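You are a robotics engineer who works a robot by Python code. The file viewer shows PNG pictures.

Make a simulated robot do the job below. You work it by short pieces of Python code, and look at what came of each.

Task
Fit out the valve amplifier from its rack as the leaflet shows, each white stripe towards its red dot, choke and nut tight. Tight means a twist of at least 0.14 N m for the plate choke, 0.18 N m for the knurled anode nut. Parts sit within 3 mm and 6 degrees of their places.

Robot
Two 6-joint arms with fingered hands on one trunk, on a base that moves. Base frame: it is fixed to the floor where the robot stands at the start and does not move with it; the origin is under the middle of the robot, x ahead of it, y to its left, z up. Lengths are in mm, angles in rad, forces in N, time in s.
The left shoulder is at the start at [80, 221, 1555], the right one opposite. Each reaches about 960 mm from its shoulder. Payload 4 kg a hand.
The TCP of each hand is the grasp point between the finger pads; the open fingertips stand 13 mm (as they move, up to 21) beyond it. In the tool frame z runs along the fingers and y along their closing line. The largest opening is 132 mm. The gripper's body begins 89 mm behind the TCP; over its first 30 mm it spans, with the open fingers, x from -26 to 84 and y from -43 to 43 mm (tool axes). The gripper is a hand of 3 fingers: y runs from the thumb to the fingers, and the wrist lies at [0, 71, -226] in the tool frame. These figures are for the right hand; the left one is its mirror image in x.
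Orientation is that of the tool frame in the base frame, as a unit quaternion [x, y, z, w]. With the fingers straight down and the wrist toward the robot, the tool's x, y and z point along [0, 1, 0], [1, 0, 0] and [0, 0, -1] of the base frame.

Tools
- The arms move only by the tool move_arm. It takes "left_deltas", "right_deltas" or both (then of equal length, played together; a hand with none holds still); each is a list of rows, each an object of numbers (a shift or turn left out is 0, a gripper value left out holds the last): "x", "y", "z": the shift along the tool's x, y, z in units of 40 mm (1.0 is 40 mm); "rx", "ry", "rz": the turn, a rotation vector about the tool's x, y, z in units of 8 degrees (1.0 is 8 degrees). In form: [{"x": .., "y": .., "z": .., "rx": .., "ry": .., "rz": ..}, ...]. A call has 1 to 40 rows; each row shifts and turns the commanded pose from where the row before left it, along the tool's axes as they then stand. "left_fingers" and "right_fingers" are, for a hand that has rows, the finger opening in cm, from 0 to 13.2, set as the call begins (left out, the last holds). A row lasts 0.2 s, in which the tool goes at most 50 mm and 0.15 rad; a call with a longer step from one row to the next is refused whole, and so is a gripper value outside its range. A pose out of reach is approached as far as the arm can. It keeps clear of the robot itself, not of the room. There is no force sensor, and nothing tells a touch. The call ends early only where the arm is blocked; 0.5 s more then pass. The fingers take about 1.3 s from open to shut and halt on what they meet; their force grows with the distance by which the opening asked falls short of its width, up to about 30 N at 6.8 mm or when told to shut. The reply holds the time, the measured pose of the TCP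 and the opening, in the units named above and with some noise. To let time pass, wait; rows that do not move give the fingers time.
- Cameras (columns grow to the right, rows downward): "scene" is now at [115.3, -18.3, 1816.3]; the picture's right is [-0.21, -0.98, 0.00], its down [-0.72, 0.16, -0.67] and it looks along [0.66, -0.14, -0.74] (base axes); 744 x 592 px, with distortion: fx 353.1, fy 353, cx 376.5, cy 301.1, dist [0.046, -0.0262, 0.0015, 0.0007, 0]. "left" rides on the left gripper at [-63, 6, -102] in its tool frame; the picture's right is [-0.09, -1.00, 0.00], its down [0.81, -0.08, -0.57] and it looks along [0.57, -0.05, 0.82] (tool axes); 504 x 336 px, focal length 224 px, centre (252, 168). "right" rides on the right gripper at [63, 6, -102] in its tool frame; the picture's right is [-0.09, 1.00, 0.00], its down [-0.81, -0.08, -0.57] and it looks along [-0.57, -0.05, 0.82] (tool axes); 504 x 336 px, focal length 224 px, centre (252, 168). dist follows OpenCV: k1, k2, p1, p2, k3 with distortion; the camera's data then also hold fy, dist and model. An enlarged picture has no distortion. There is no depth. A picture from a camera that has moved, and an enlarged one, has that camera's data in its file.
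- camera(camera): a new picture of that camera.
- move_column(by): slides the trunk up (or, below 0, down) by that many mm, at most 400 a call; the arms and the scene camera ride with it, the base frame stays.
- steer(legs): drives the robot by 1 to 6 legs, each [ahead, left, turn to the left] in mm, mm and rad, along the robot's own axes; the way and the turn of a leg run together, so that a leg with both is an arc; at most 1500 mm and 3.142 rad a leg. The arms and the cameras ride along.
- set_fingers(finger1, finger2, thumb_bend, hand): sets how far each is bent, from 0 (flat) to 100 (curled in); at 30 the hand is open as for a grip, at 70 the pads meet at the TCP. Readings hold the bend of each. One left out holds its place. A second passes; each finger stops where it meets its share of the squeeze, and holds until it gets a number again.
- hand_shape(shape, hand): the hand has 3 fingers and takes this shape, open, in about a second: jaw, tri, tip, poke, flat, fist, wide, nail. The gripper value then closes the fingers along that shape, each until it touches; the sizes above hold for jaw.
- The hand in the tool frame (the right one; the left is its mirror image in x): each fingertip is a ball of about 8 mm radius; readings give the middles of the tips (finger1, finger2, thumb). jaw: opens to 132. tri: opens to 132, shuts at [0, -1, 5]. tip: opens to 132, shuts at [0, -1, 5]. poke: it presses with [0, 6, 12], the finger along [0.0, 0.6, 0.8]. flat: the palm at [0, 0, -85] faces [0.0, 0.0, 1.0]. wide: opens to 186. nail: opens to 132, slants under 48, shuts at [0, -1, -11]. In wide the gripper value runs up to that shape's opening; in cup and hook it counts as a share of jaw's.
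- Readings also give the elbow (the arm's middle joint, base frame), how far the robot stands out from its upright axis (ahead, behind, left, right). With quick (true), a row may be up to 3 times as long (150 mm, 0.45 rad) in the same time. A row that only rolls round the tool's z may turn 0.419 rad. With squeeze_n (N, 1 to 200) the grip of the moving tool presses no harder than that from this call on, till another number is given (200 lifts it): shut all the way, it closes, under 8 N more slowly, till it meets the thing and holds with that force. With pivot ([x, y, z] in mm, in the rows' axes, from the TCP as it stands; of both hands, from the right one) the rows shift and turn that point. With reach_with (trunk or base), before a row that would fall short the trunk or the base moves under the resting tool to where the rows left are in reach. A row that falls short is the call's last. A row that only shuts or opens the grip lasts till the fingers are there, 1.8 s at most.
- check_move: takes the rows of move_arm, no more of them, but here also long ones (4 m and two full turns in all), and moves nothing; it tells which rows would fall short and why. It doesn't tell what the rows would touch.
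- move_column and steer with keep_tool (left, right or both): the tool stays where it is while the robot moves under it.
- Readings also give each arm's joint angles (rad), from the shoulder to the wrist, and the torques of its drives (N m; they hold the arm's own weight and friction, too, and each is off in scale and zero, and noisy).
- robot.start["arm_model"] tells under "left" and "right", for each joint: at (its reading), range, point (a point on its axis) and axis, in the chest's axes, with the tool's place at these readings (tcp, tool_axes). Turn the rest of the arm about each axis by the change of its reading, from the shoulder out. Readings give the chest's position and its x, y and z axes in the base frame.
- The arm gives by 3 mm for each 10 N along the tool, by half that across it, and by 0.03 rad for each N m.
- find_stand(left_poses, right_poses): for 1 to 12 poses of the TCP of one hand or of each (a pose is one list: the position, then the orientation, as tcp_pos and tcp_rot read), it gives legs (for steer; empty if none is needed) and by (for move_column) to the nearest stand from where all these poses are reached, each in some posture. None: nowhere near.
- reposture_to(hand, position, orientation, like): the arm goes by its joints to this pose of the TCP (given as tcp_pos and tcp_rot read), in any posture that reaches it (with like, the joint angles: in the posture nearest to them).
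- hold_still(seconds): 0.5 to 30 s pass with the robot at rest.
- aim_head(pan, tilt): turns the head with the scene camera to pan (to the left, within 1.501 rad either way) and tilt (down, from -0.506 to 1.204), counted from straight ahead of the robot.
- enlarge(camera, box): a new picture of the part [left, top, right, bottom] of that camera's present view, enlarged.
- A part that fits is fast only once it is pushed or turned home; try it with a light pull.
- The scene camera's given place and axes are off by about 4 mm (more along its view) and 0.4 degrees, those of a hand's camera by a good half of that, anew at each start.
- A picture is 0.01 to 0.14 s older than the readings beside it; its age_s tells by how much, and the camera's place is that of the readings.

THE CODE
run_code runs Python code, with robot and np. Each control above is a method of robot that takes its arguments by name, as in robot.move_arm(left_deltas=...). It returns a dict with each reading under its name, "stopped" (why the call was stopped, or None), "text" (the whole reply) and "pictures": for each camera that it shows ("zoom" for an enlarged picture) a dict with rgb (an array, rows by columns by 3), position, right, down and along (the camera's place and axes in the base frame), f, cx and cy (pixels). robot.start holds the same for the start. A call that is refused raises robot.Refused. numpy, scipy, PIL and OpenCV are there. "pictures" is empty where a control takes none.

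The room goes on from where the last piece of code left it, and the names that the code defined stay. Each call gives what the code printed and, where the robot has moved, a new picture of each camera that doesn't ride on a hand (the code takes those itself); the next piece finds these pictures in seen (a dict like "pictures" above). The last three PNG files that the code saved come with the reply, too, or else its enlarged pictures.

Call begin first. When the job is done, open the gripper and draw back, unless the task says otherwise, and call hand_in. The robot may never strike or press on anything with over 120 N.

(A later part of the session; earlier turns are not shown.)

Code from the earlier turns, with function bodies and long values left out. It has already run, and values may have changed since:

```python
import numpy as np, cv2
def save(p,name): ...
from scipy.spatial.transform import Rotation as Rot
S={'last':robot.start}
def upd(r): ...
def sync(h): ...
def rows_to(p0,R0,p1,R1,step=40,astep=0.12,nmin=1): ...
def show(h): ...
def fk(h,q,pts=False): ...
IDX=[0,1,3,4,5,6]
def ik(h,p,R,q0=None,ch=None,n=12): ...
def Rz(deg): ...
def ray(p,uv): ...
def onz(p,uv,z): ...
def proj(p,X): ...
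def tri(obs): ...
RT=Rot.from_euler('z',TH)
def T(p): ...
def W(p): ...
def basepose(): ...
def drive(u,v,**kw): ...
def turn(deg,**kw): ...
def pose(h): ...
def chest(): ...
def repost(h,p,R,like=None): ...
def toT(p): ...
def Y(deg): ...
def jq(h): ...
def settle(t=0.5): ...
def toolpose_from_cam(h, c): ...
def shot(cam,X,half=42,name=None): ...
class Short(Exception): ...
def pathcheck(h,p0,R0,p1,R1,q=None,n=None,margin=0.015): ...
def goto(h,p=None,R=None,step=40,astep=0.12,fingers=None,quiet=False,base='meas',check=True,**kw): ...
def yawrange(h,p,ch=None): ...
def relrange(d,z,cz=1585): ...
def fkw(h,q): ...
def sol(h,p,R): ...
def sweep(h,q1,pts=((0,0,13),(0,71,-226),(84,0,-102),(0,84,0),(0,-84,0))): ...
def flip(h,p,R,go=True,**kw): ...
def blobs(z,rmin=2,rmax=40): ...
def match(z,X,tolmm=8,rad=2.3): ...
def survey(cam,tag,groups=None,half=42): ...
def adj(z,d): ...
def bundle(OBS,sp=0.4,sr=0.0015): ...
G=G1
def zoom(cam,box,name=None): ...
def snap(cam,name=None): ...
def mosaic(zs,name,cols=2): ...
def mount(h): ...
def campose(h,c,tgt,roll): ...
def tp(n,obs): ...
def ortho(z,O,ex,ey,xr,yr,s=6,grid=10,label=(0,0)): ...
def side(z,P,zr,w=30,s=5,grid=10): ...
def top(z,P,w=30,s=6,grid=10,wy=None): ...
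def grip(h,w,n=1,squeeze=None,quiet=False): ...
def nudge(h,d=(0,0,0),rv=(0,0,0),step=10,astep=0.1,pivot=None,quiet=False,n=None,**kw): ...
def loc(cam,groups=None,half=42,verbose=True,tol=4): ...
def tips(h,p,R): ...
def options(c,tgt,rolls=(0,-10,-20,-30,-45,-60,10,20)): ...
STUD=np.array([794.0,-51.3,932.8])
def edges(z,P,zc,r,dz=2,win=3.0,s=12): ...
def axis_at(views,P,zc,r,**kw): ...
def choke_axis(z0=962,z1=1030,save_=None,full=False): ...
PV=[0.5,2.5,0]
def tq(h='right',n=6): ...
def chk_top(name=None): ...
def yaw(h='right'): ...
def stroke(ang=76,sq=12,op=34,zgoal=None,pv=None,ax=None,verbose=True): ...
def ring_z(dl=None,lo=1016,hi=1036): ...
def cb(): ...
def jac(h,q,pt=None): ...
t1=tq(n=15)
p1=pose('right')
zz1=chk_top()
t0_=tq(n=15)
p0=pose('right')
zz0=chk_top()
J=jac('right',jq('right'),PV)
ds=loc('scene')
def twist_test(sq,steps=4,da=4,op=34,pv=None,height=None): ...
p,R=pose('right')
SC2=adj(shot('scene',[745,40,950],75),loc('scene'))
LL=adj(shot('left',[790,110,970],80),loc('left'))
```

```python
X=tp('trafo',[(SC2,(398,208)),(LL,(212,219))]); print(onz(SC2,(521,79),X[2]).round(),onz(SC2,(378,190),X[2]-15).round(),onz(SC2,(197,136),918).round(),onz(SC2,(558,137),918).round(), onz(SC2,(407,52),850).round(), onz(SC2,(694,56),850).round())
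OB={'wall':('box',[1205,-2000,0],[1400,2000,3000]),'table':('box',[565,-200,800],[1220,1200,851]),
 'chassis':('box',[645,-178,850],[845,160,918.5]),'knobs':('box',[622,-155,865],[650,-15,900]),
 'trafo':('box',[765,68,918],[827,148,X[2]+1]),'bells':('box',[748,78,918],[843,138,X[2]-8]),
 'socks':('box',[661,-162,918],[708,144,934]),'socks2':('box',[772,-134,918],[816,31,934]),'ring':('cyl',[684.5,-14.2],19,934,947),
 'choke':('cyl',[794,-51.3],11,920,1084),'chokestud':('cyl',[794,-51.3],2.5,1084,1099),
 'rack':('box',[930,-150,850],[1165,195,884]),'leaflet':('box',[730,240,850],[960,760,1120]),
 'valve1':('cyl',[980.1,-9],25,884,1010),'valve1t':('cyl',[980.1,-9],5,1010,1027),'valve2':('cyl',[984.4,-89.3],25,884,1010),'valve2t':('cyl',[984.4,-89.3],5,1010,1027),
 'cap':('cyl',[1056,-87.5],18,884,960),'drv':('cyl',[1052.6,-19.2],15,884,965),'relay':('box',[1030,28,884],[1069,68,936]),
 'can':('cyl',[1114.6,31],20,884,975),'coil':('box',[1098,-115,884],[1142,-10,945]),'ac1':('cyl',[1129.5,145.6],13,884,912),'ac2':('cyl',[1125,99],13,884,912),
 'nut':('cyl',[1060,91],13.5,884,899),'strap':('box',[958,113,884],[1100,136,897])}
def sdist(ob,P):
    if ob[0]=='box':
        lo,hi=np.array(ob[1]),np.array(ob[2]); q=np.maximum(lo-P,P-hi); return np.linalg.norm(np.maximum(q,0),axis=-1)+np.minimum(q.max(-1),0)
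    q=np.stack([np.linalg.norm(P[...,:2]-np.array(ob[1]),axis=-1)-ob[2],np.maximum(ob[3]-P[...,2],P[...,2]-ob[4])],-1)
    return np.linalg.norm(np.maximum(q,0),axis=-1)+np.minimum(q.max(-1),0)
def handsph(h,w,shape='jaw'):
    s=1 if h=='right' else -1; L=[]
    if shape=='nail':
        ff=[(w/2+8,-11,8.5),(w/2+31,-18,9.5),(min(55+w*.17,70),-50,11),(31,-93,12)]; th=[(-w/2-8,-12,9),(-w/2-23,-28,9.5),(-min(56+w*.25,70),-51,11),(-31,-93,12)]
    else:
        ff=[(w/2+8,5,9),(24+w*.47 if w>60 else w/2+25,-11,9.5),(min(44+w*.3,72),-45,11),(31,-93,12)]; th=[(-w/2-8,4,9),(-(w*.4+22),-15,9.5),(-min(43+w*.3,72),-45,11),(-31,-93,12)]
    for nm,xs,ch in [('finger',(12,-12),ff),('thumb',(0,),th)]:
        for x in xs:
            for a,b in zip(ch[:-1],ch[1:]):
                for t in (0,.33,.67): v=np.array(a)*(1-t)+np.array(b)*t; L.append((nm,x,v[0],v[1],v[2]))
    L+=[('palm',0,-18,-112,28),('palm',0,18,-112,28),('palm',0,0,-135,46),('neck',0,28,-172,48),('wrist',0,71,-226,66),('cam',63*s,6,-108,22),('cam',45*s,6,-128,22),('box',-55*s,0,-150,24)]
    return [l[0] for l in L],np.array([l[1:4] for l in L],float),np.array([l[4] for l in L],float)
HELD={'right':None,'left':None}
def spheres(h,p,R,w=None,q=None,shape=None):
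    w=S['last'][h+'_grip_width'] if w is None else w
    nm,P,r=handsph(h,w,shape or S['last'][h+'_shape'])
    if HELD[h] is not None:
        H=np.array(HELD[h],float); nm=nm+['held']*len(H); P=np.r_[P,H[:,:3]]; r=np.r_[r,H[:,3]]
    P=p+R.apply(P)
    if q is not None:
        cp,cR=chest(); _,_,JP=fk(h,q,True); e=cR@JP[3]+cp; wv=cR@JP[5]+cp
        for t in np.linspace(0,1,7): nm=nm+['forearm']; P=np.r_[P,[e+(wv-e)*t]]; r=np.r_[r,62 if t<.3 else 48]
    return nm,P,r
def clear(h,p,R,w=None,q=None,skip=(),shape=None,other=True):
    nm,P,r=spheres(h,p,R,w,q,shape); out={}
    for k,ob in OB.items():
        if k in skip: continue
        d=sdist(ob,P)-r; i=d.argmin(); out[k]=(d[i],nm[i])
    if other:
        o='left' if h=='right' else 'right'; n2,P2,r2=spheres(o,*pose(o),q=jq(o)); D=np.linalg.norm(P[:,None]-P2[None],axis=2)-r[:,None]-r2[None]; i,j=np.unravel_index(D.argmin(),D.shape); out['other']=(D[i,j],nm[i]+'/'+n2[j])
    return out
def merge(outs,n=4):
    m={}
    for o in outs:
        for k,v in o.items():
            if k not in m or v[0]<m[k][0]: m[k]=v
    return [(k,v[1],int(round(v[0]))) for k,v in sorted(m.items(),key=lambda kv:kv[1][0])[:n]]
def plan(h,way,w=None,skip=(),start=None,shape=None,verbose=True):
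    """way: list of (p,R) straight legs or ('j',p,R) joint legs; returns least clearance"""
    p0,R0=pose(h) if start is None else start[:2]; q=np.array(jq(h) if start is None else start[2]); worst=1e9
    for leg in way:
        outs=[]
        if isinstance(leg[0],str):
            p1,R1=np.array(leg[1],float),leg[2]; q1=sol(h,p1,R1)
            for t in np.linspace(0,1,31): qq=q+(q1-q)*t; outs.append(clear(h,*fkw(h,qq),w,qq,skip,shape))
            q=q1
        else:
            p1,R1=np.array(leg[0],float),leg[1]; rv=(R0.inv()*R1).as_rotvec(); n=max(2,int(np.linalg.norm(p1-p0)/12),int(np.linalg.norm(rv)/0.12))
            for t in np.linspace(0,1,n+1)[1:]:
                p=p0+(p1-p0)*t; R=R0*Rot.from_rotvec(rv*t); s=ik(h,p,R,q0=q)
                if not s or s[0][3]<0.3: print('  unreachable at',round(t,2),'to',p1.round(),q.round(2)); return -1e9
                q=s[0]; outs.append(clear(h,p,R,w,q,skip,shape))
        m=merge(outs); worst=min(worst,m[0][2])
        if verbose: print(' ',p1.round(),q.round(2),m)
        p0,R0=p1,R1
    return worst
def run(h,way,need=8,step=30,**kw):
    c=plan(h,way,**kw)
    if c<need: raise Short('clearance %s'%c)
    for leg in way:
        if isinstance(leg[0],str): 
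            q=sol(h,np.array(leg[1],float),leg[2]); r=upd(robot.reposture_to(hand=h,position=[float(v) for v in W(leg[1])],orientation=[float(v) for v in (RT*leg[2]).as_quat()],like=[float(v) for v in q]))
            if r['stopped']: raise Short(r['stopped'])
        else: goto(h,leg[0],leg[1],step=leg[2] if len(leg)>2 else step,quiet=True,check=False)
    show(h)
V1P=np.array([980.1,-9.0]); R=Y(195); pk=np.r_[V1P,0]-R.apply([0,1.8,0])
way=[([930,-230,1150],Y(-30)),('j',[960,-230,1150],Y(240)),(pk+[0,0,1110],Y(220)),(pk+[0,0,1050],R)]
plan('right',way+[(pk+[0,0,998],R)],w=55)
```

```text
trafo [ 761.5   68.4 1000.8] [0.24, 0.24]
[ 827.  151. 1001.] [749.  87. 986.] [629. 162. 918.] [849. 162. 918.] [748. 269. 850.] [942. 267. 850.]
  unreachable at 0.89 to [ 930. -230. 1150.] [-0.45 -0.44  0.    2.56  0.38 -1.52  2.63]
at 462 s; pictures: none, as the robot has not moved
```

```python
OB['chassis']=('box',[628,-180,850],[850,163,918.5]); OB['trafo']=('box',[761,68,918],[828,152,1002]); OB['bells']=('box',[746,78,918],[843,142,992]); OB['knobs']=('box',[606,-160,865],[630,-15,902]); OB['leaflet']=('box',[740,262,850],[960,760,1120])
FB=np.array([985,-110,1185.]); FA=np.array([990,-110,1185.]); RB=Y(-35); RA=Y(235)
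way=[(FB,RB),('j',FA,RA),(pk+[0,0,1110],Y(215)),(pk+[0,0,1050],R)]
plan('right',way+[(pk+[0,0,998],R)],w=55)
VALVE=[(0,1.8,z,r) for z,r in [(-22,6),(0,17),(20,21),(37,25),(60,22),(80,19),(100,18),(120,11)]]
HELD['right']=VALVE
q=sol('right',pk+[0,0,998],R)
plan('right',[(pk+[0,0,1040],R),(pk+[0,0,1110],Y(210)),(pk+[0,0,1175],Y(230)),(FA,RA),('j',FB,RB),([900,0,1150],Y(-10)),([880,10,1090],Y(12)),([792,8,1075],Y(12))],start=(pk+[0,0,998],R,q),w=30,skip=('valve1','valve1t'))
HELD['right']=None
```

```text
[ 985. -110. 1185.] [-0.05 -0.14  0.    2.45  0.54 -1.79  2.51] [('wall', 'forearm', 71), ('chokestud', 'thumb', 89), ('choke', 'thumb', 91), ('valve2t', 'finger', 134)]
  [ 990. -110. 1185.] [-0.41 -0.13  0.    2.44 -0.61 -1.85 -2.42] [('wall', 'forearm', 80), ('chokestud', 'finger', 138), ('choke', 'finger', 144), ('valve2t', 'thumb', 144)]
  [ 982.   -9. 1110.] [-0.35  0.07  0.    1.97 -0.69 -1.78 -2.06] [('valve1t', 'finger', 75), ('wall', 'forearm', 83), ('valve2t', 'finger', 84), ('valve1', 'finger', 87)]
  [ 982.   -9. 1050.] [-0.35  0.09  0.    1.76 -0.73 -1.85 -1.68] [('valve1t', 'finger', 27), ('valve1', 'finger', 28), ('valve2', 'finger', 47), ('valve2t', 'finger', 57)]
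  [982.  -9. 998.] [-0.35  0.08  0.    1.63 -0.7  -1.74 -1.58] [('valve1', 'finger', 2), ('valve1t', 'finger', 22), ('drv', 'thumb', 30), ('valve2', 'finger', 35)]
  [ 982.   -9. 1040.] [-0.35  0.09  0.    1.74 -0.72 -1.83 -1.66] [('rack', 'held', -3), ('table', 'held', 30), ('valve2', 'held', 30), ('drv', 'held', 34)]
  [ 982.   -9. 1110.] [-0.35  0.09  0.    1.95 -0.71 -1.83 -2.  ] [('valve2', 'held', 31), ('rack', 'held', 39), ('drv', 'held', 40), ('relay', 'held', 47)]
  [ 982.   -9. 1175.] [-0.33  0.11  0.    2.13 -0.6  -1.79 -2.38] [('valve2', 'held', 38), ('valve2t', 'held', 57), ('drv', 'held', 58), ('relay', 'held', 80)]
  [ 990. -110. 1185.] [-0.41 -0.13  0.    2.44 -0.61 -1.85 -2.42] [('valve2t', 'held', 24), ('valve2', 'held', 39), ('wall', 'forearm', 80), ('drv', 'held', 96)]
  [ 985. -110. 1185.] [-0.05 -0.14  0.    2.45  0.54 -1.79  2.51] [('valve2t', 'held', 31), ('valve2', 'held', 44), ('choke', 'held', 66), ('chokestud', 'held', 73)]
  [ 900.    0. 1150.] [-0.21  0.17  0.    1.97  0.65 -1.78  2.22] [('valve2t', 'held', 22), ('valve2', 'held', 32), ('wall', 'forearm', 84), ('choke', 'held', 86)]
  [ 880.   10. 1090.] [-0.24  0.22  0.    1.72  0.73 -1.83  1.84] [('chassis', 'held', 50), ('choke', 'thumb', 57), ('chokestud', 'thumb', 58), ('bells', 'held', 60)]
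  [ 792.    8. 1075.] [-0.42  0.28  0.    1.59  0.68 -1.67  1.93] [('socks2', 'held', 10), ('choke', 'held', 24), ('chassis', 'held', 26), ('trafo', 'held', 39)]
at 462 s; pictures: none, as the robot has not moved
```

```python
grip('right',58)
run('right',[(FB,RB),('j',FA,RA),(pk+[0,0,1110],Y(215)),(pk+[0,0,1050],R,15)]); goto('right',pk+[0,0,1050],R); settle(1.0); show('right')
VT=np.r_[V1P,1026]
a=shot('right',VT-[0,0,10],70); dl=loc('left'); b=adj(shot('left',VT-[0,0,20],42),dl); c=snap('right')
mosaic([top(a,VT,25,10,5),side(b,VT,(985,1035),25,10,5),c],'a.png',cols=3)
```

```text
w 57.4 bend [53.0, 53.0, 53.0] tips [[11.8, 36.5, 5.1], [-12.4, 37.4, 5.3], [0.3, -36.4, 4.0]] None
  [ 985. -110. 1185.] [-0.05 -0.15  0.    2.45  0.54 -1.79  2.51] [('wall', 'forearm', 71), ('chokestud', 'thumb', 87), ('choke', 'thumb', 89), ('valve2t', 'finger', 134)]
  [ 990. -110. 1185.] [-0.41 -0.13  0.    2.44 -0.61 -1.85 -2.42] [('wall', 'forearm', 80), ('chokestud', 'finger', 138), ('choke', 'finger', 144), ('valve2t', 'thumb', 144)]
  [ 982.   -9. 1110.] [-0.35  0.07  0.    1.97 -0.69 -1.78 -2.06] [('valve1t', 'finger', 75), ('wall', 'forearm', 83), ('valve2t', 'finger', 84), ('valve1', 'finger', 87)]
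  [ 982.   -9. 1050.] [-0.35  0.09  0.    1.76 -0.73 -1.85 -1.68] [('valve1t', 'finger', 28), ('valve1', 'finger', 28), ('valve2', 'finger', 47), ('valve2t', 'finger', 58)]
right t 472.9 pos [ 982.5   -6.9 1051.4] z [ 0.     0.004 -1.   ] y [-0.964 -0.264 -0.002] w 57.7 stop None
right t 473.4 pos [ 980.2  -10.9 1050.1] z [ 0.001  0.002 -1.   ] y [-0.967 -0.256 -0.001] w 57.7 stop None
right t 474.4 pos [ 980.1  -10.9 1050.1] z [ 0.001  0.002 -1.   ] y [-0.967 -0.256 -0.001] w 57.7 stop None
left holes {'coil': 3, 'vF': 4, 'vN': 4} err [0.08 0.24] d [ 0.4425  0.3651  0.5345 -0.0018 -0.0001 -0.0006]
at 474 s; pictures: scene, a.png
```

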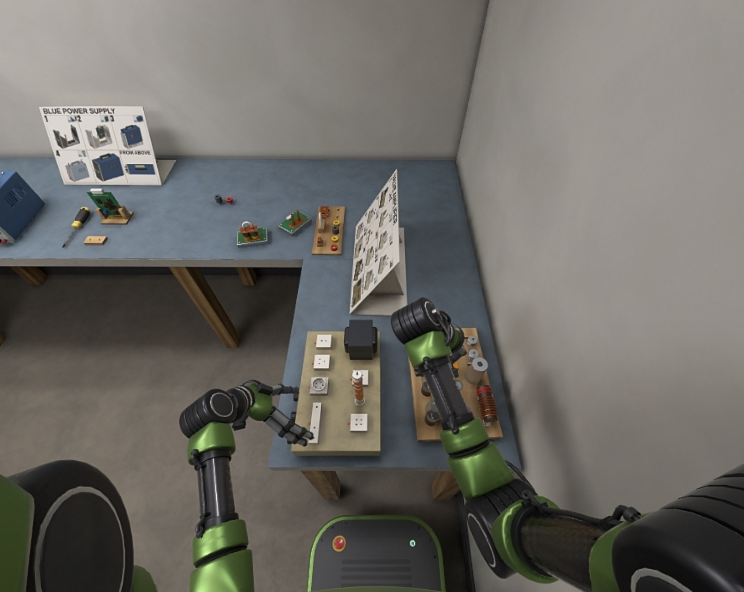

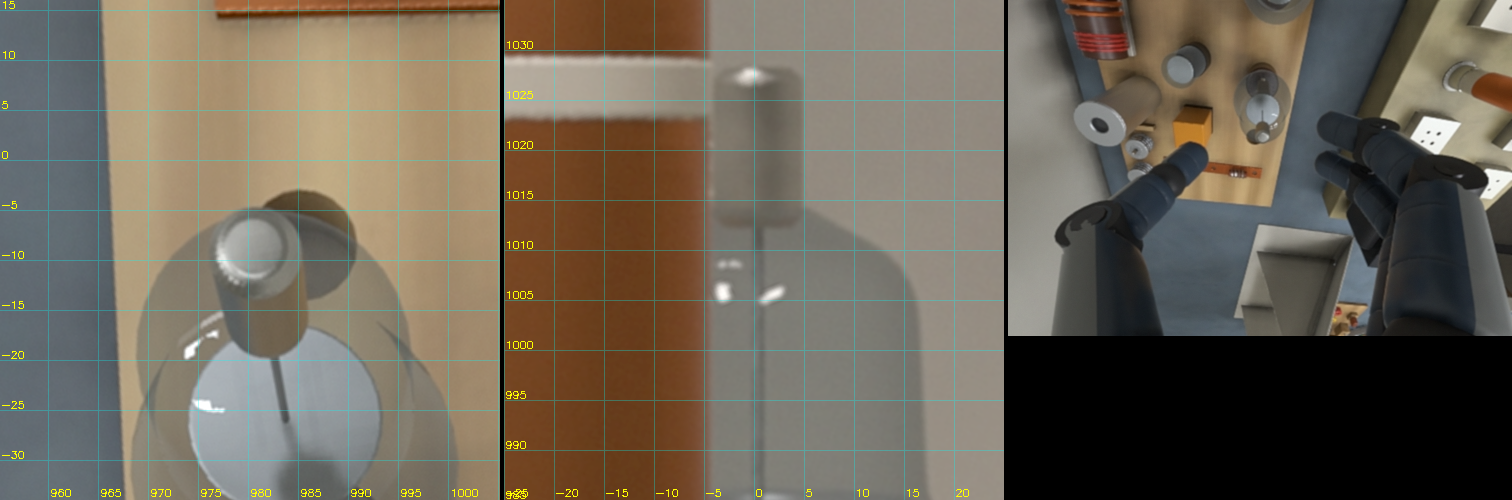

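```python
def fine(h,p,R,it=3,tol=0.6,quiet=False,step=10):
    p=np.array(p,float)
    for i in range(it):
        p0,R0=pose(h); e=p-p0; rv=np.degrees((R*R0.inv()).as_rotvec())
        if i and np.linalg.norm(e)<tol and np.linalg.norm(rv)<0.25: break
        g=1 if i==0 else 0.7
        nudge(h,e*g,rv*g,step=step,quiet=True); settle(0.5)
    if not quiet: show(h)
V1P=np.array([980.5,-9.5]); pk=np.r_[V1P,0]-R.apply([0,1.8,0])
fine('right',pk+[0,0,1000],R)
a=shot('right',np.r_[V1P,995],90)
grip('right',0,squeeze=14); settle(0.5); show('right'); print(S['last']['right_fingertips'])
b=shot('right',np.r_[V1P,995],90); c=adj(shot('left',np.r_[V1P,995],42),dl)
mosaic([a,b,side(c,np.r_[V1P,0],(975,1035),35,6,5)],'a.png',cols=3)
```

```text
right t 478.9 pos [ 981.9   -9.1 1000.4] z [-0.006 -0.001 -1.   ] y [-0.966 -0.258  0.006] w 57.7 stop None
w 24.8 bend [62.0, 62.0, 63.0] tips [[11.2, 22.0, 5.7], [-11.8, 21.2, 4.3], [0.6, -18.6, 3.9]] None
right t 481.4 pos [ 981.9   -9.  1000.2] z [-0.006 -0.001 -1.   ] y [-0.966 -0.258  0.006] w 25.8 stop None
[[12.0, 20.5, 4.6], [-11.8, 21.2, 4.3], [-0.7, -17.8, 3.6]]
at 481 s; pictures: scene, a.png
```

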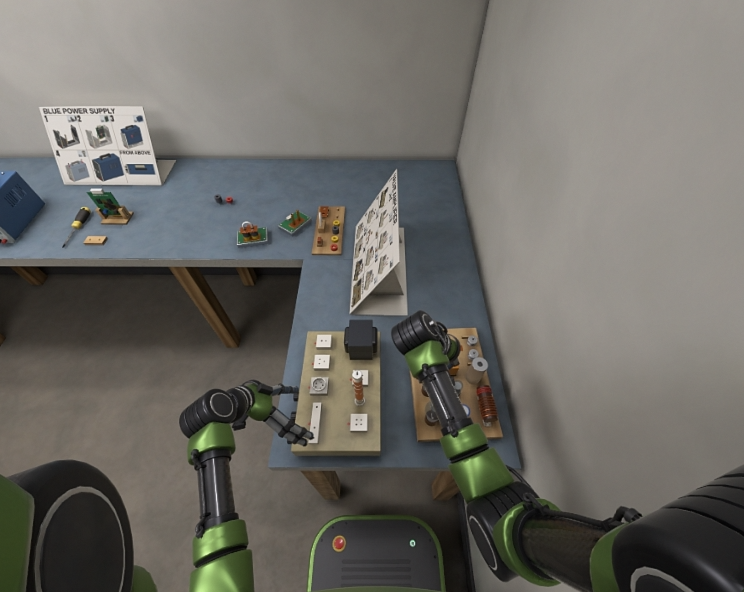

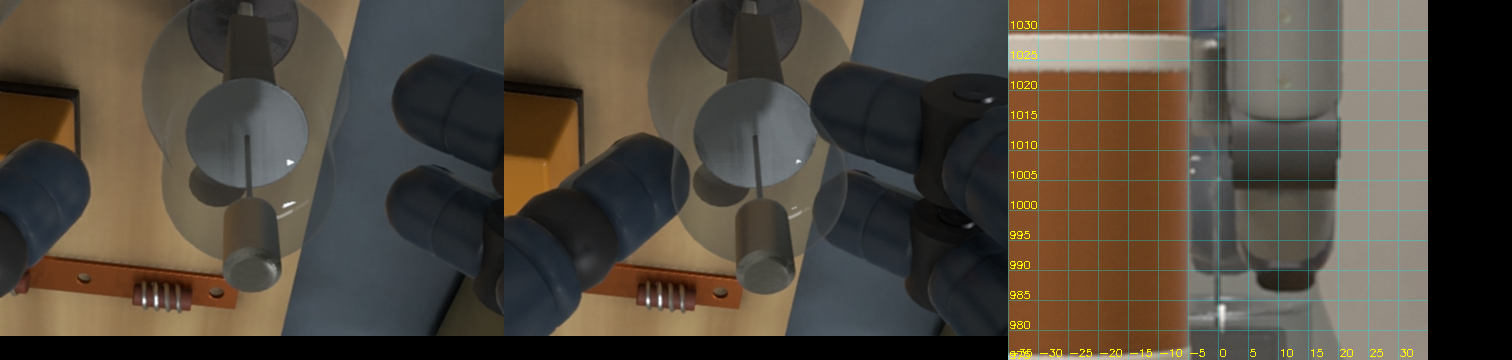

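```python
HELD['right']=VALVE
def inhand(P,half=90):
    p,R=pose('right'); return shot('right',p+R.apply(P),half)
h0=inhand([0,2,5])
nudge('right',[0,0,8],step=2); settle(0.5); h1=inhand([0,2,5])
nudge('right',[0,0,22],step=4); settle(0.5); h2=inhand([0,2,5])
c=shot('scene',np.r_[V1P,920],62); d=adj(shot('left',np.r_[V1P,920],42),dl)
mosaic([h0,h1,h2,side(d,np.r_[V1P,0],(880,945),35,5,5)],'a.png',cols=2); save(c,'b.png')
```

```text
right t 482.6 pos [ 982.4   -8.7 1007.4] z [-0.006 -0.001 -1.   ] y [-0.966 -0.258  0.006] w 24.8 stop None
right t 484.7 pos [ 982.3  -10.  1030.1] z [-0.006 -0.001 -1.   ] y [-0.966 -0.258  0.006] w 24.9 stop None
at 485 s; pictures: scene, a.png, b.png
```

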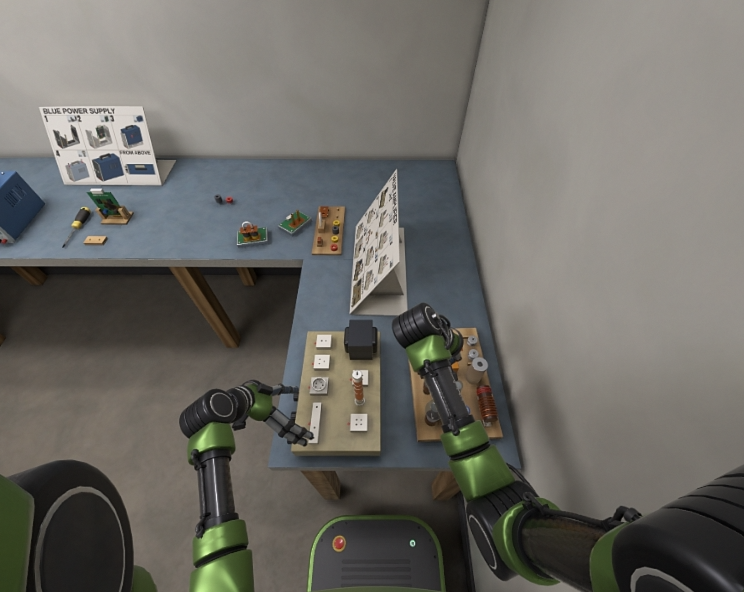

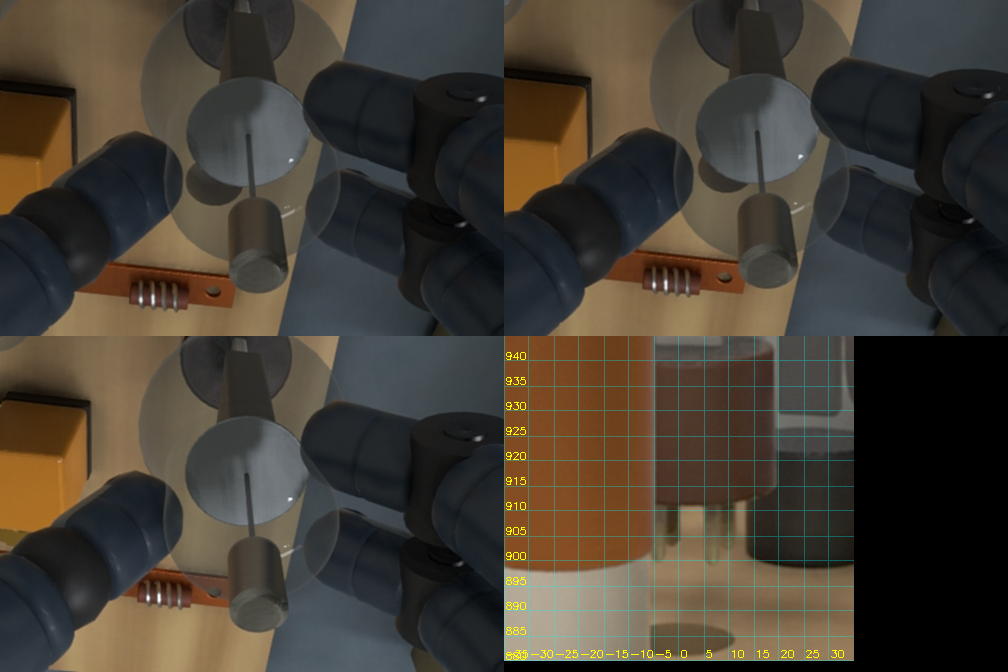

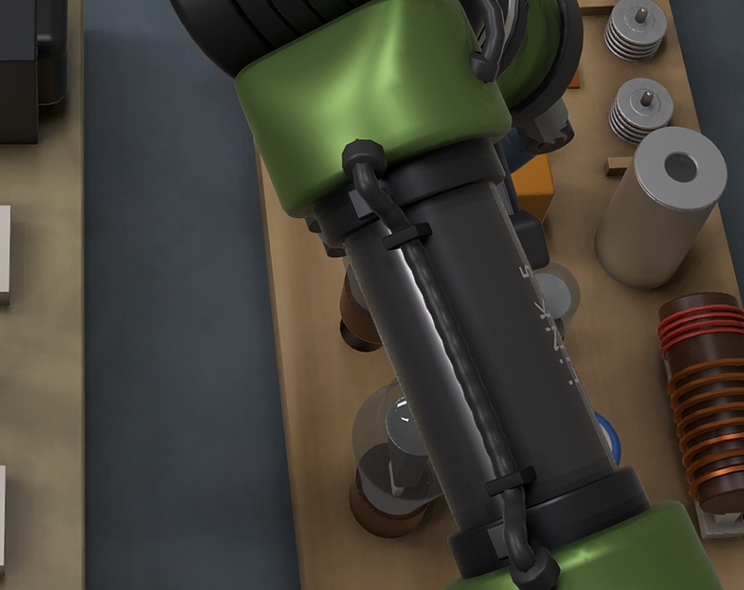

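```python
for k in ['valve1','valve1t']: OB.pop(k)
SF=G['vF'].mean(0); SN=G['vN'].mean(0); RP=Y(12); pl=SF*[1,1,0]-RP.apply([0,2.8,0])
run('right',[(pk+[0,0,1110],Y(210)),(pk+[0,0,1175],Y(230)),(FA,RA),('j',FB,RB),([900,0,1160],Y(-10)),([880,10,1095],RP),(pl+[0,0,1085],RP)],step=25)
fine('right',pl+[0,0,1073],RP); h3=inhand([0,2,5])
dl=loc('left'); ds=loc('scene')
a=adj(shot('left',SF+[0,0,20],42),dl); b=adj(shot('scene',SF+[0,0,50],62),ds)
mosaic([side(a,SF,(925,990),25,9,5),side(b,SF,(900,1090),80,3,10),h3],'a.png',cols=3)
```

```text
[ 982.   -9. 1110.] [-0.35  0.08  0.    1.95 -0.71 -1.82 -2.  ] [('rack', 'held', 28), ('valve2', 'held', 29), ('drv', 'held', 39), ('relay', 'held', 45)]
  [ 982.   -9. 1175.] [-0.33  0.1   0.    2.14 -0.6  -1.79 -2.38] [('valve2', 'held', 38), ('valve2t', 'held', 56), ('drv', 'held', 58), ('relay', 'held', 80)]
  [ 990. -110. 1185.] [-0.41 -0.14  0.    2.44 -0.61 -1.84 -2.42] [('valve2t', 'held', 24), ('valve2', 'held', 39), ('wall', 'forearm', 80), ('drv', 'held', 96)]
  [ 985. -110. 1185.] [-0.05 -0.15  0.    2.45  0.55 -1.79  2.5 ] [('valve2t', 'held', 31), ('valve2', 'held', 44), ('choke', 'held', 66), ('chokestud', 'held', 73)]
  [ 900.    0. 1160.] [-0.21  0.18  0.    1.99  0.66 -1.8   2.24] [('valve2t', 'held', 23), ('valve2', 'held', 36), ('wall', 'forearm', 85), ('choke', 'held', 87)]
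  [ 880.   10. 1095.] [-0.24  0.22  0.    1.73  0.73 -1.84  1.85] [('chassis', 'held', 54), ('bells', 'held', 60), ('trafo', 'held', 61), ('choke', 'thumb', 61)]
  [ 791.    8. 1085.] [-0.42  0.28  0.    1.62  0.69 -1.69  1.94] [('socks2', 'held', 20), ('choke', 'held', 24), ('chassis', 'held', 36), ('chokestud', 'held', 39)]
Traceback (most recent call last):
  File "code56", line 4, in <module>
    run('right',[(pk+[0,0,1110],Y(210)),(pk+[0,0,1175],Y(230)),(FA,RA),('j',FB,RB),([900,0,1160],Y(-10)),([880,10,1095],RP),(pl+[0,0,1085],RP)],step=25)
    ~~~^^^^^^^^^^^^^^^^^^^^^^^^^^^^^^^^^^^^^^^^^^^^^^^^^^^^^^^^^^^^^^^^^^^^^^^^^^^^^^^^^^^^^^^^^^^^^^^^^^^^^^^^^^^^^^^^^^^^^^^^^^^^^^^^^^^^^^^^^^^^^^^^^
  File "code51", line 79, in run
    q=sol(h,np.array(leg[1],float),leg[2]); r=upd(robot.reposture_to(hand=h,position=[float(v) for v in W(leg[1])],orientation=[float(v) for v in (RT*leg[2]).as_quat()],like=[float(v) for v in q]))
                                                  ~~~~~~~~~~~~~~~~~~^^^^^^^^^^^^^^^^^^^^^^^^^^^^^^^^^^^^^^^^^^^^^^^^^^^^^^^^^^^^^^^^^^^^^^^^^^^^^^^^^^^^^^^^^^^^^^^^^^^^^^^^^^^^^^^^^^^^^^^^^^^^^^^^
Refused: it found no way there; nothing moved
at 489 s; pictures: scene
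```

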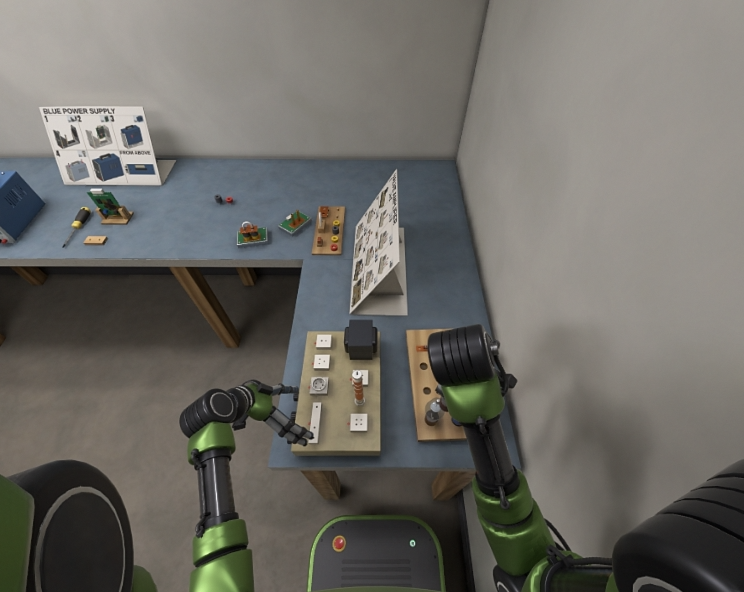

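```python
def jmove(h,q1,astep=0.1):
    q0=np.array(jq(h),float); n=max(2,int(np.ceil(np.abs(q1-q0).max()/astep)))
    P=[fkw(h,q0+(q1-q0)*t) for t in np.linspace(0,1,n+1)]; rows=[]
    for (pa,Ra),(pb,Rb) in zip(P[:-1],P[1:]): rows+=rows_to(pa,Ra,pb,Rb,40,0.14)
    while rows:
        r=upd(robot.move_arm(**{h+'_deltas':rows[:40]})); rows=rows[40:]
        bad=[l for l in r['text'].split('\n') if 'out of reach' in l or 'short' in l or 'blocked' in l]
        if r['stopped'] or bad: show(h); raise Short(str(r['stopped'])+' '+str(bad))
def run(h,way,need=8,step=30,**kw):
    c=plan(h,way,**kw)
    if c<need: raise Short('clearance %s'%c)
    for leg in way:
        if isinstance(leg[0],str): jmove(h,sol(h,np.array(leg[1],float),leg[2]))
        else: goto(h,leg[0],leg[1],step=leg[2] if len(leg)>2 else step,quiet=True,check=False)
    show(h)
run('right',[('j',FB,RB)]); print(jq('right'))
h3=inhand([0,2,5]); mosaic([h2,h3],'a.png')
```

```text
[ 985. -110. 1185.] [-0.05 -0.15  0.    2.45  0.55 -1.79  2.5 ] [('valve2t', 'held', 31), ('valve2', 'held', 44), ('choke', 'held', 66), ('chokestud', 'held', 72)]
right t 500.2 pos [ 987.4 -105.7 1183.6] z [-0.004 -0.001 -1.   ] y [ 0.821 -0.572 -0.003] w 24.6 stop None
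[-0.044, -0.15, 0.0, 2.454, 0.552, -1.787, 2.498]
at 500 s; pictures: scene, a.png
```

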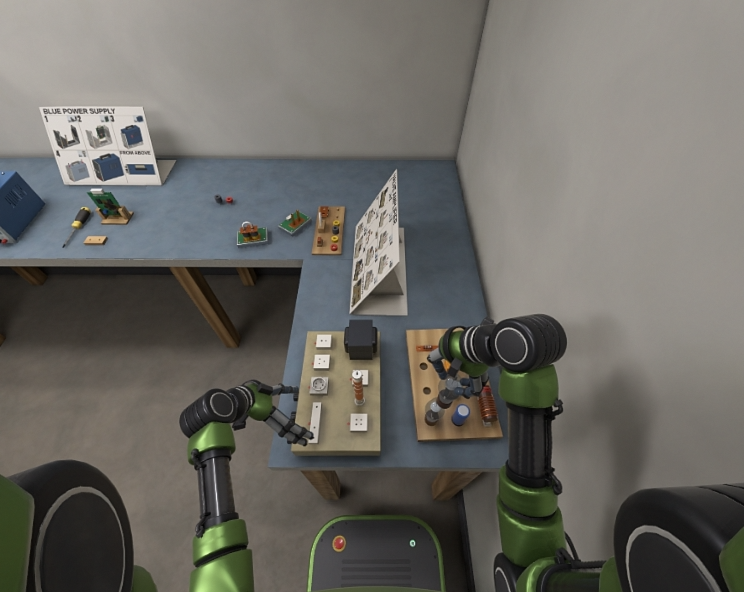

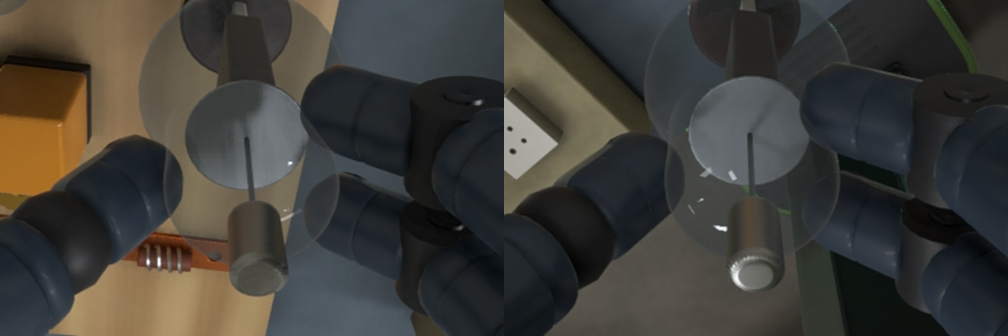

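```python
run('right',[([900,0,1160],Y(-10)),([880,10,1095],RP),(pl+[0,0,1085],RP)],step=25)
fine('right',pl+[0,0,1073],RP); h3=inhand([0,2,5])
dl=loc('left'); ds=loc('scene')
a=adj(shot('left',SF+[0,0,20],42),dl); b=adj(shot('scene',SF+[0,0,50],62),ds)
mosaic([side(a,SF,(925,990),25,9,5),side(b,SF,(900,1090),80,3,10),h3],'a.png',cols=3)
```

```text
[ 900.    0. 1160.] [-0.21  0.18  0.    1.98  0.66 -1.8   2.24] [('valve2t', 'held', 22), ('valve2', 'held', 35), ('wall', 'forearm', 84), ('choke', 'held', 87)]
  [ 880.   10. 1095.] [-0.24  0.22  0.    1.73  0.73 -1.84  1.85] [('chassis', 'held', 54), ('bells', 'held', 60), ('trafo', 'held', 61), ('choke', 'thumb', 61)]
  [ 791.    8. 1085.] [-0.42  0.28  0.    1.61  0.69 -1.69  1.95] [('socks2', 'held', 20), ('choke', 'held', 24), ('chassis', 'held', 36), ('chokestud', 'held', 39)]
right t 504.5 pos [ 791.1    8.2 1083.2] z [ 0.002  0.003 -1.   ] y [0.978 0.209 0.003] w 24.6 stop None
right t 507.7 pos [ 791.1    6.6 1072.4] z [ 0.001 -0.006 -1.   ] y [ 0.978  0.209 -0.   ] w 24.6 stop None
left holes {'coil': 3, 'vF': 4, 'vN': 4} err [0.17 2.08] d [ 0.4793  0.3817  0.6509 -0.0019 -0.0001 -0.0005]
scene holes {'cap': 2, 'relay': 3, 'drv': 4, 'coil': 1, 'vN': 4} err [0.13 0.36] d [ 0.0357  0.114  -0.2312  0.0003 -0.      0.0001]
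at 508 s; pictures: scene, a.png
```

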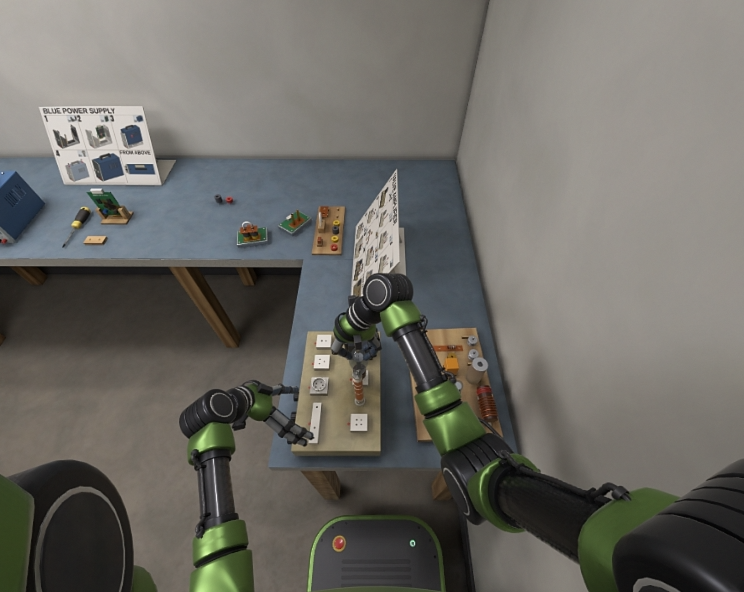

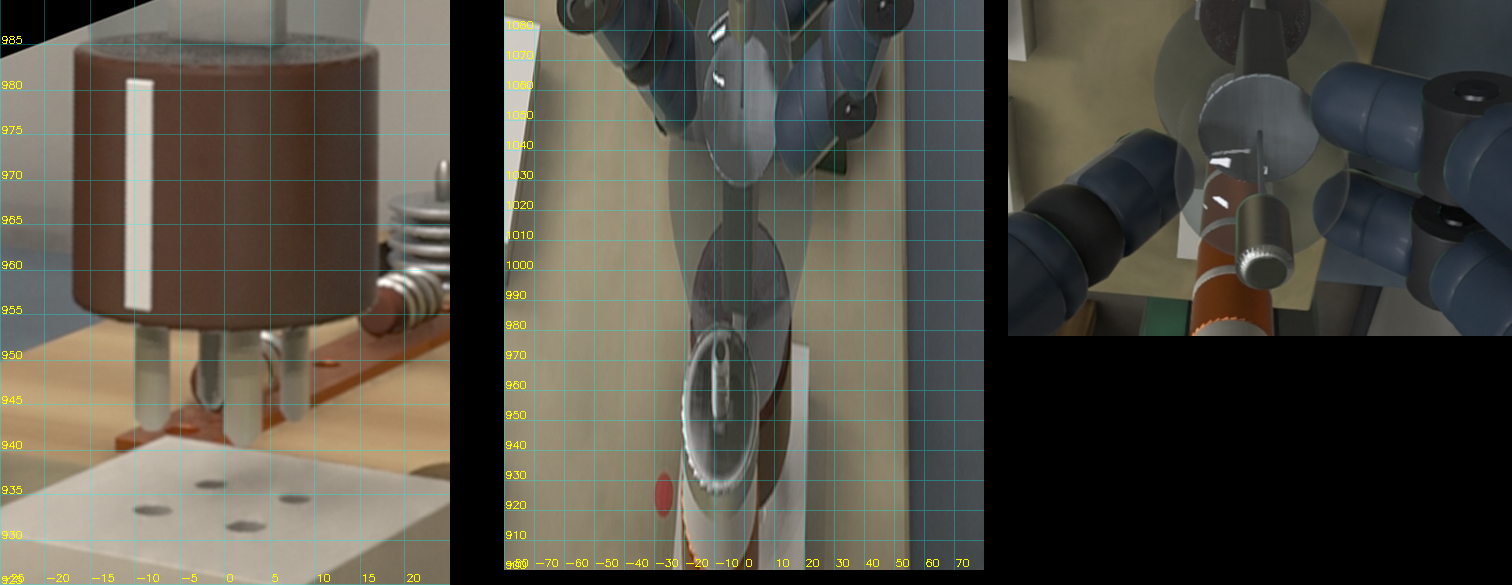

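```python
def circ(im,P,w,s,r,c=(0,0),col=(0,255,0),wy=None):
    wy=wy or w
    im=im.copy()
    for a in np.arange(0,360,6):
        x=(w+c[0]+r*np.cos(np.radians(a)))*s; y=(wy-c[1]-r*np.sin(np.radians(a)))*s; cv2.circle(im,(int(x),int(y)),1,col,-1)
    return im
a2=adj(shot('left',SF+[0,0,120],42),dl)
mosaic([circ(top(b,np.r_[SF[:2],984.3],25,10,5),SF,25,10,17),circ(top(b,np.r_[SF[:2],1058],25,10,5),SF,25,10,10.5),side(a2,SF,(1030,1080),25,10,5)],'a.png',cols=3)
for zc in (965,978): print(edges(a,SF,zc,17))
for zc in (975,985,995): print(edges(b,SF,zc,17))
```

```text
(np.float64(0.02923413844885303), np.float64(33.87075645307188), array([ 0.51278067, -0.85851965,  0.        ]))
(np.float64(0.11838116885804872), np.float64(33.854880940186504), array([ 0.51278067, -0.85851965,  0.        ]))
(np.float64(-1.0755136386181734), np.float64(33.44223873081246), array([0.99384313, 0.11079638, 0.        ]))
(np.float64(-0.9160904612149778), np.float64(33.75114633038032), array([0.99384313, 0.11079638, 0.        ]))
(np.float64(-2.662977169660838), np.float64(34.68054896885948), array([0.99384313, 0.11079638, 0.        ]))
at 508 s; pictures: a.png
```

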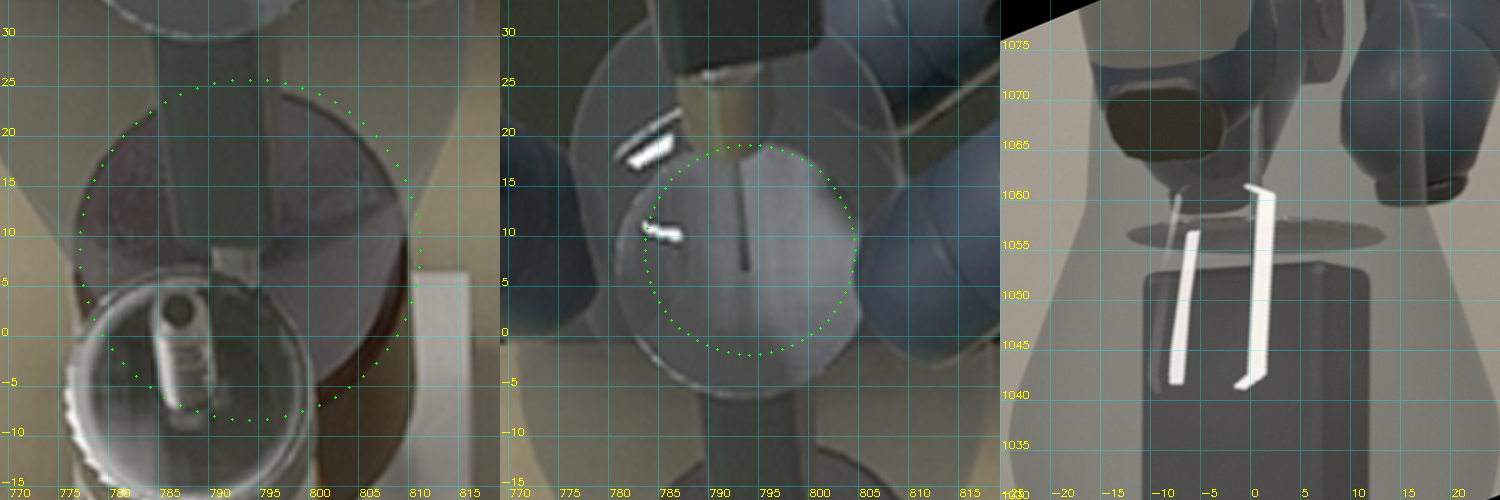

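```python
def look(P,zc,r,zs=None,name='a.png',zr=(925,990),groups=None,lz=20,verbose=True):
    dl=loc('left',groups,verbose=False); ds=loc('scene',verbose=False)
    a=adj(shot('left',P+[0,0,lz],42),dl); b=adj(shot('scene',P+[0,0,50],62),ds)
    c1,w1,e1=edges(a,P,zc,r); c2,w2,e2=edges(b,P,zs or zc,r)
    o=np.linalg.solve(np.array([e1[:2],e2[:2]]),[c1,c2])
    if verbose: print('lat',round(c1,2),round(c2,2),'w',round(w1,2),round(w2,2),'off',o.round(2))
    if name: mosaic([side(a,P,zr,25,9,5),top(b,np.r_[P[:2],zs or zc],30,9,5)],name)
    return o,a,b
nudge('right',[0.45,1.08,-6.5],[-0.26,-0.3,1.0],pivot=[0,2.8,0]); settle(1.0)
o,a,b=look(SF,962,17,977)
```

```text
right t 508.4 pos [ 790.6    7.7 1067.5] z [ 0.001 -0.006 -1.   ] y [ 0.976  0.218 -0.   ] w 24.6 stop None
lat 0.78 -0.46 w 34.72 33.84 off [-0.34 -1.11]
at 509 s; pictures: scene, a.png
```

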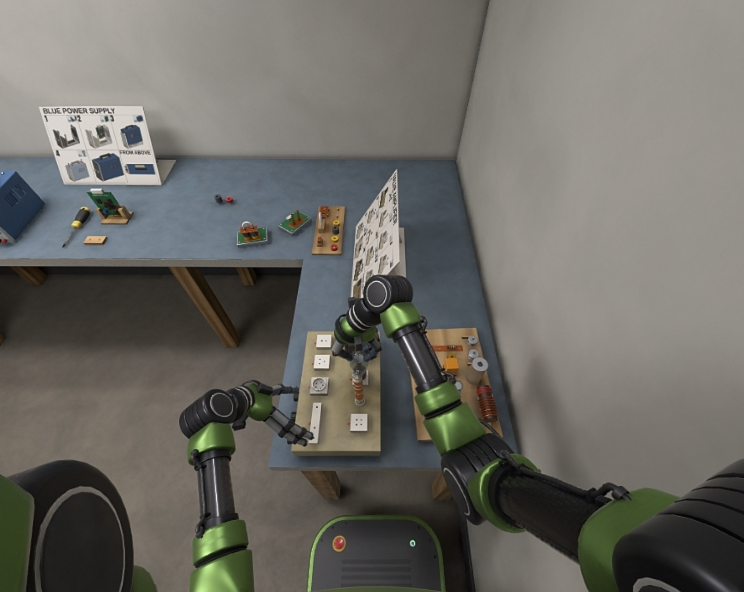

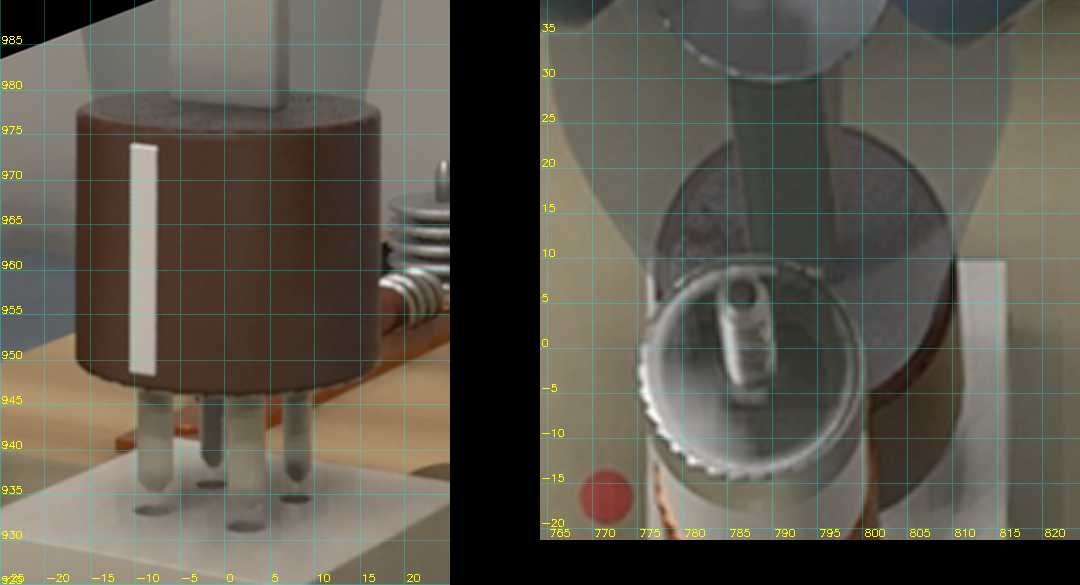

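```python
def stripe(P,r,zr,dl=None,lz=20,w=20):
    dl=loc('left',verbose=False) if dl is None else dl
    a=adj(shot('left',P+[0,0,lz],42),dl)
    im=ortho(a,[P[0]-r,P[1],0],[0,-1,0],[0,0,1],(-6,6),zr,12,0).astype(float).min(2)
    m=(im>(im.max()+np.median(im))/2).astype(np.uint8); n,lab,st,cen=cv2.connectedComponentsWithStats(m); i=1+st[1:,4].argmax()
    x,y,w_,h_,_=st[i]; return dict(v=round(float(-(cen[i][0]+.5)/12+6),2),top=round(float(zr[1]-y/12),2),bot=round(float(zr[1]-(y+h_)/12),2)),a
def wrench(t,t0,pt=(0,0,0)): return np.linalg.solve(jac('right',jq('right'),pt),(np.array(t)-t0)[IDX]).round(2)
nudge('right',[0.4,0.5,-0.8]); settle(0.8); s,a=stripe(SF,17,(935,980)); T0=tq(n=8); print(s)
pics=[side(a,SF,(925,985),25,7,5)]; zc=s['top']
for i in range(3):
    nudge('right',[0,0,-1.5],quiet=True); settle(0.5); zc-=1.5; s,a=stripe(SF,17,(935,980)); print(round(zc,2),s,wrench(tq(),T0)); pics.append(side(a,SF,(925,985),25,7,5))
    if s['top']-zc>1.5: break
mosaic(pics,'a.png',cols=4)
```

```text
right t 509.9 pos [ 792.6    7.7 1065.5] z [ 0.001 -0.006 -1.   ] y [ 0.976  0.218 -0.   ] w 24.6 stop None
{'v': -0.22, 'top': 975.33, 'bot': 951.25}
973.83 {'v': 1.47, 'top': 974.0, 'bot': 949.83} [ 0.21 -1.62 -0.22  0.4   0.08 -0.12]
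972.33 {'v': 0.47, 'top': 972.33, 'bot': 948.25} [-0.79  0.15 -0.16 -0.06 -0.16  0.02]
970.83 {'v': 0.16, 'top': 971.58, 'bot': 947.58} [-1.47  1.   -2.69 -0.22 -0.24  0.05]
at 522 s; pictures: scene, a.png
```

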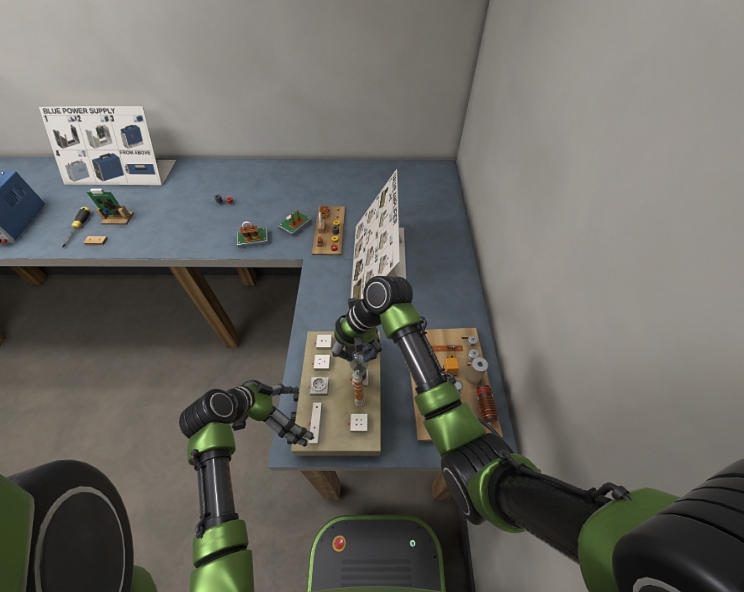

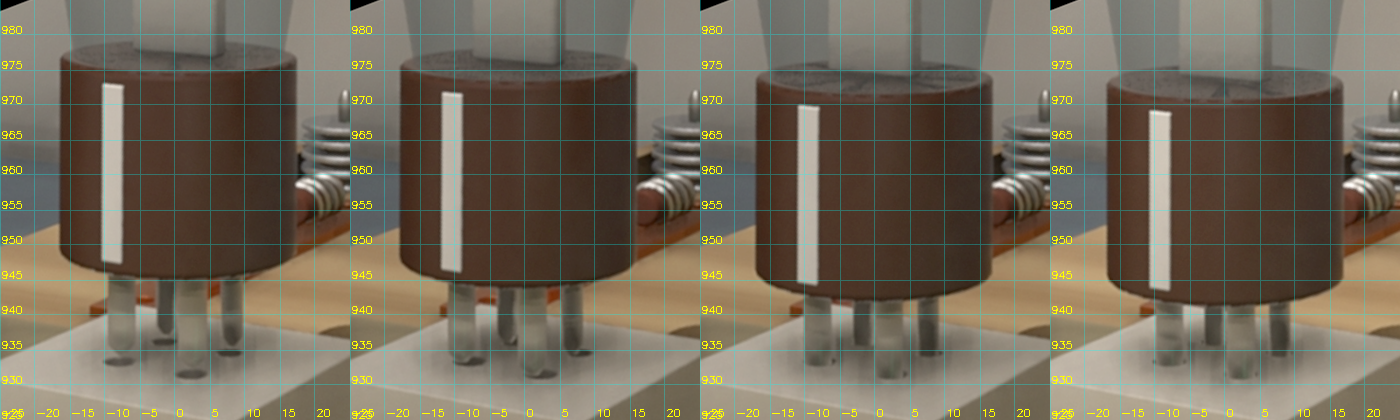

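```python
pics=[]
for i in range(9):
    nudge('right',[0,0,-2],quiet=True); settle(0.5); zc-=2; s,a=stripe(SF,17,(933,975)); wr=wrench(tq(),T0); print(round(zc,2),s,wr,pose('right')[0].round(1),S['last']['right_fingertips']); pics.append(side(a,SF,(925,985),25,7,5))
    if wr[2]<-18 or s['top']<960.6: break
mosaic(pics[-4:],'a.png',cols=4)
```

```text
968.83 {'v': 0.09, 'top': 970.33, 'bot': 946.25} [ 0.06 -0.39 -3.4   0.11 -0.04 -0.06] [ 793.2    7.3 1059.7] [[13.1, 19.6, 4.3], [-11.6, 19.7, 4.3], [-0.3, -18.7, 4.1]]
966.83 {'v': 0.08, 'top': 969.58, 'bot': 945.5} [-0.9   1.37 -5.48 -0.32 -0.22  0.09] [ 792.2    8.7 1059.4] [[13.1, 19.6, 4.3], [-11.6, 19.7, 4.3], [-0.3, -18.7, 4.1]]
964.83 {'v': 0.18, 'top': 967.17, 'bot': 943.08} [-0.88  0.31 -4.01 -0.02 -0.2   0.03] [ 791.6    8.  1056.9] [[13.1, 19.6, 4.3], [-11.6, 19.7, 4.3], [-0.3, -18.7, 4.1]]
962.83 {'v': 0.21, 'top': 966.25, 'bot': 942.25} [-0.56  0.3  -5.76 -0.06 -0.04 -0.02] [ 792.     7.7 1055.5] [[13.1, 19.6, 4.3], [-11.6, 19.7, 4.3], [-0.3, -18.7, 4.1]]
960.83 {'v': 0.25, 'top': 965.83, 'bot': 941.75} [-1.07  1.14 -7.7  -0.25 -0.16  0.09] [ 791.8    8.7 1055.5] [[13.1, 19.6, 4.3], [-11.6, 19.7, 4.3], [-0.3, -18.7, 4.1]]
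958.83 {'v': 0.3, 'top': 964.83, 'bot': 940.83} [ -0.75   2.   -11.38  -0.45  -0.02   0.1 ] [ 790.9    8.1 1053.8] [[13.1, 19.6, 4.3], [-11.6, 19.7, 4.3], [0.3, -19.6, 3.4]]
956.83 {'v': 0.53, 'top': 964.25, 'bot': 940.17} [ -1.43   2.15 -13.46  -0.48  -0.22   0.13] [ 790.7    7.2 1053.6] [[13.1, 19.6, 4.3], [-11.6, 19.7, 4.3], [0.3, -19.6, 3.4]]
954.83 {'v': 0.46, 'top': 963.75, 'bot': 939.67} [ -1.29   2.52 -16.12  -0.59  -0.07   0.14] [ 791.8    9.3 1052.1] [[13.1, 19.6, 4.3], [-11.6, 19.7, 4.3], [0.3, -19.6, 3.4]]
952.83 {'v': 0.43, 'top': 960.0, 'bot': 936.08} [ -1.39   1.54 -12.43  -0.33  -0.17   0.05] [ 790.6    9.7 1049.4] [[13.1, 19.6, 4.3], [-11.6, 19.7, 4.3], [0.3, -19.6, 3.4]]
at 548 s; pictures: scene, a.png
```

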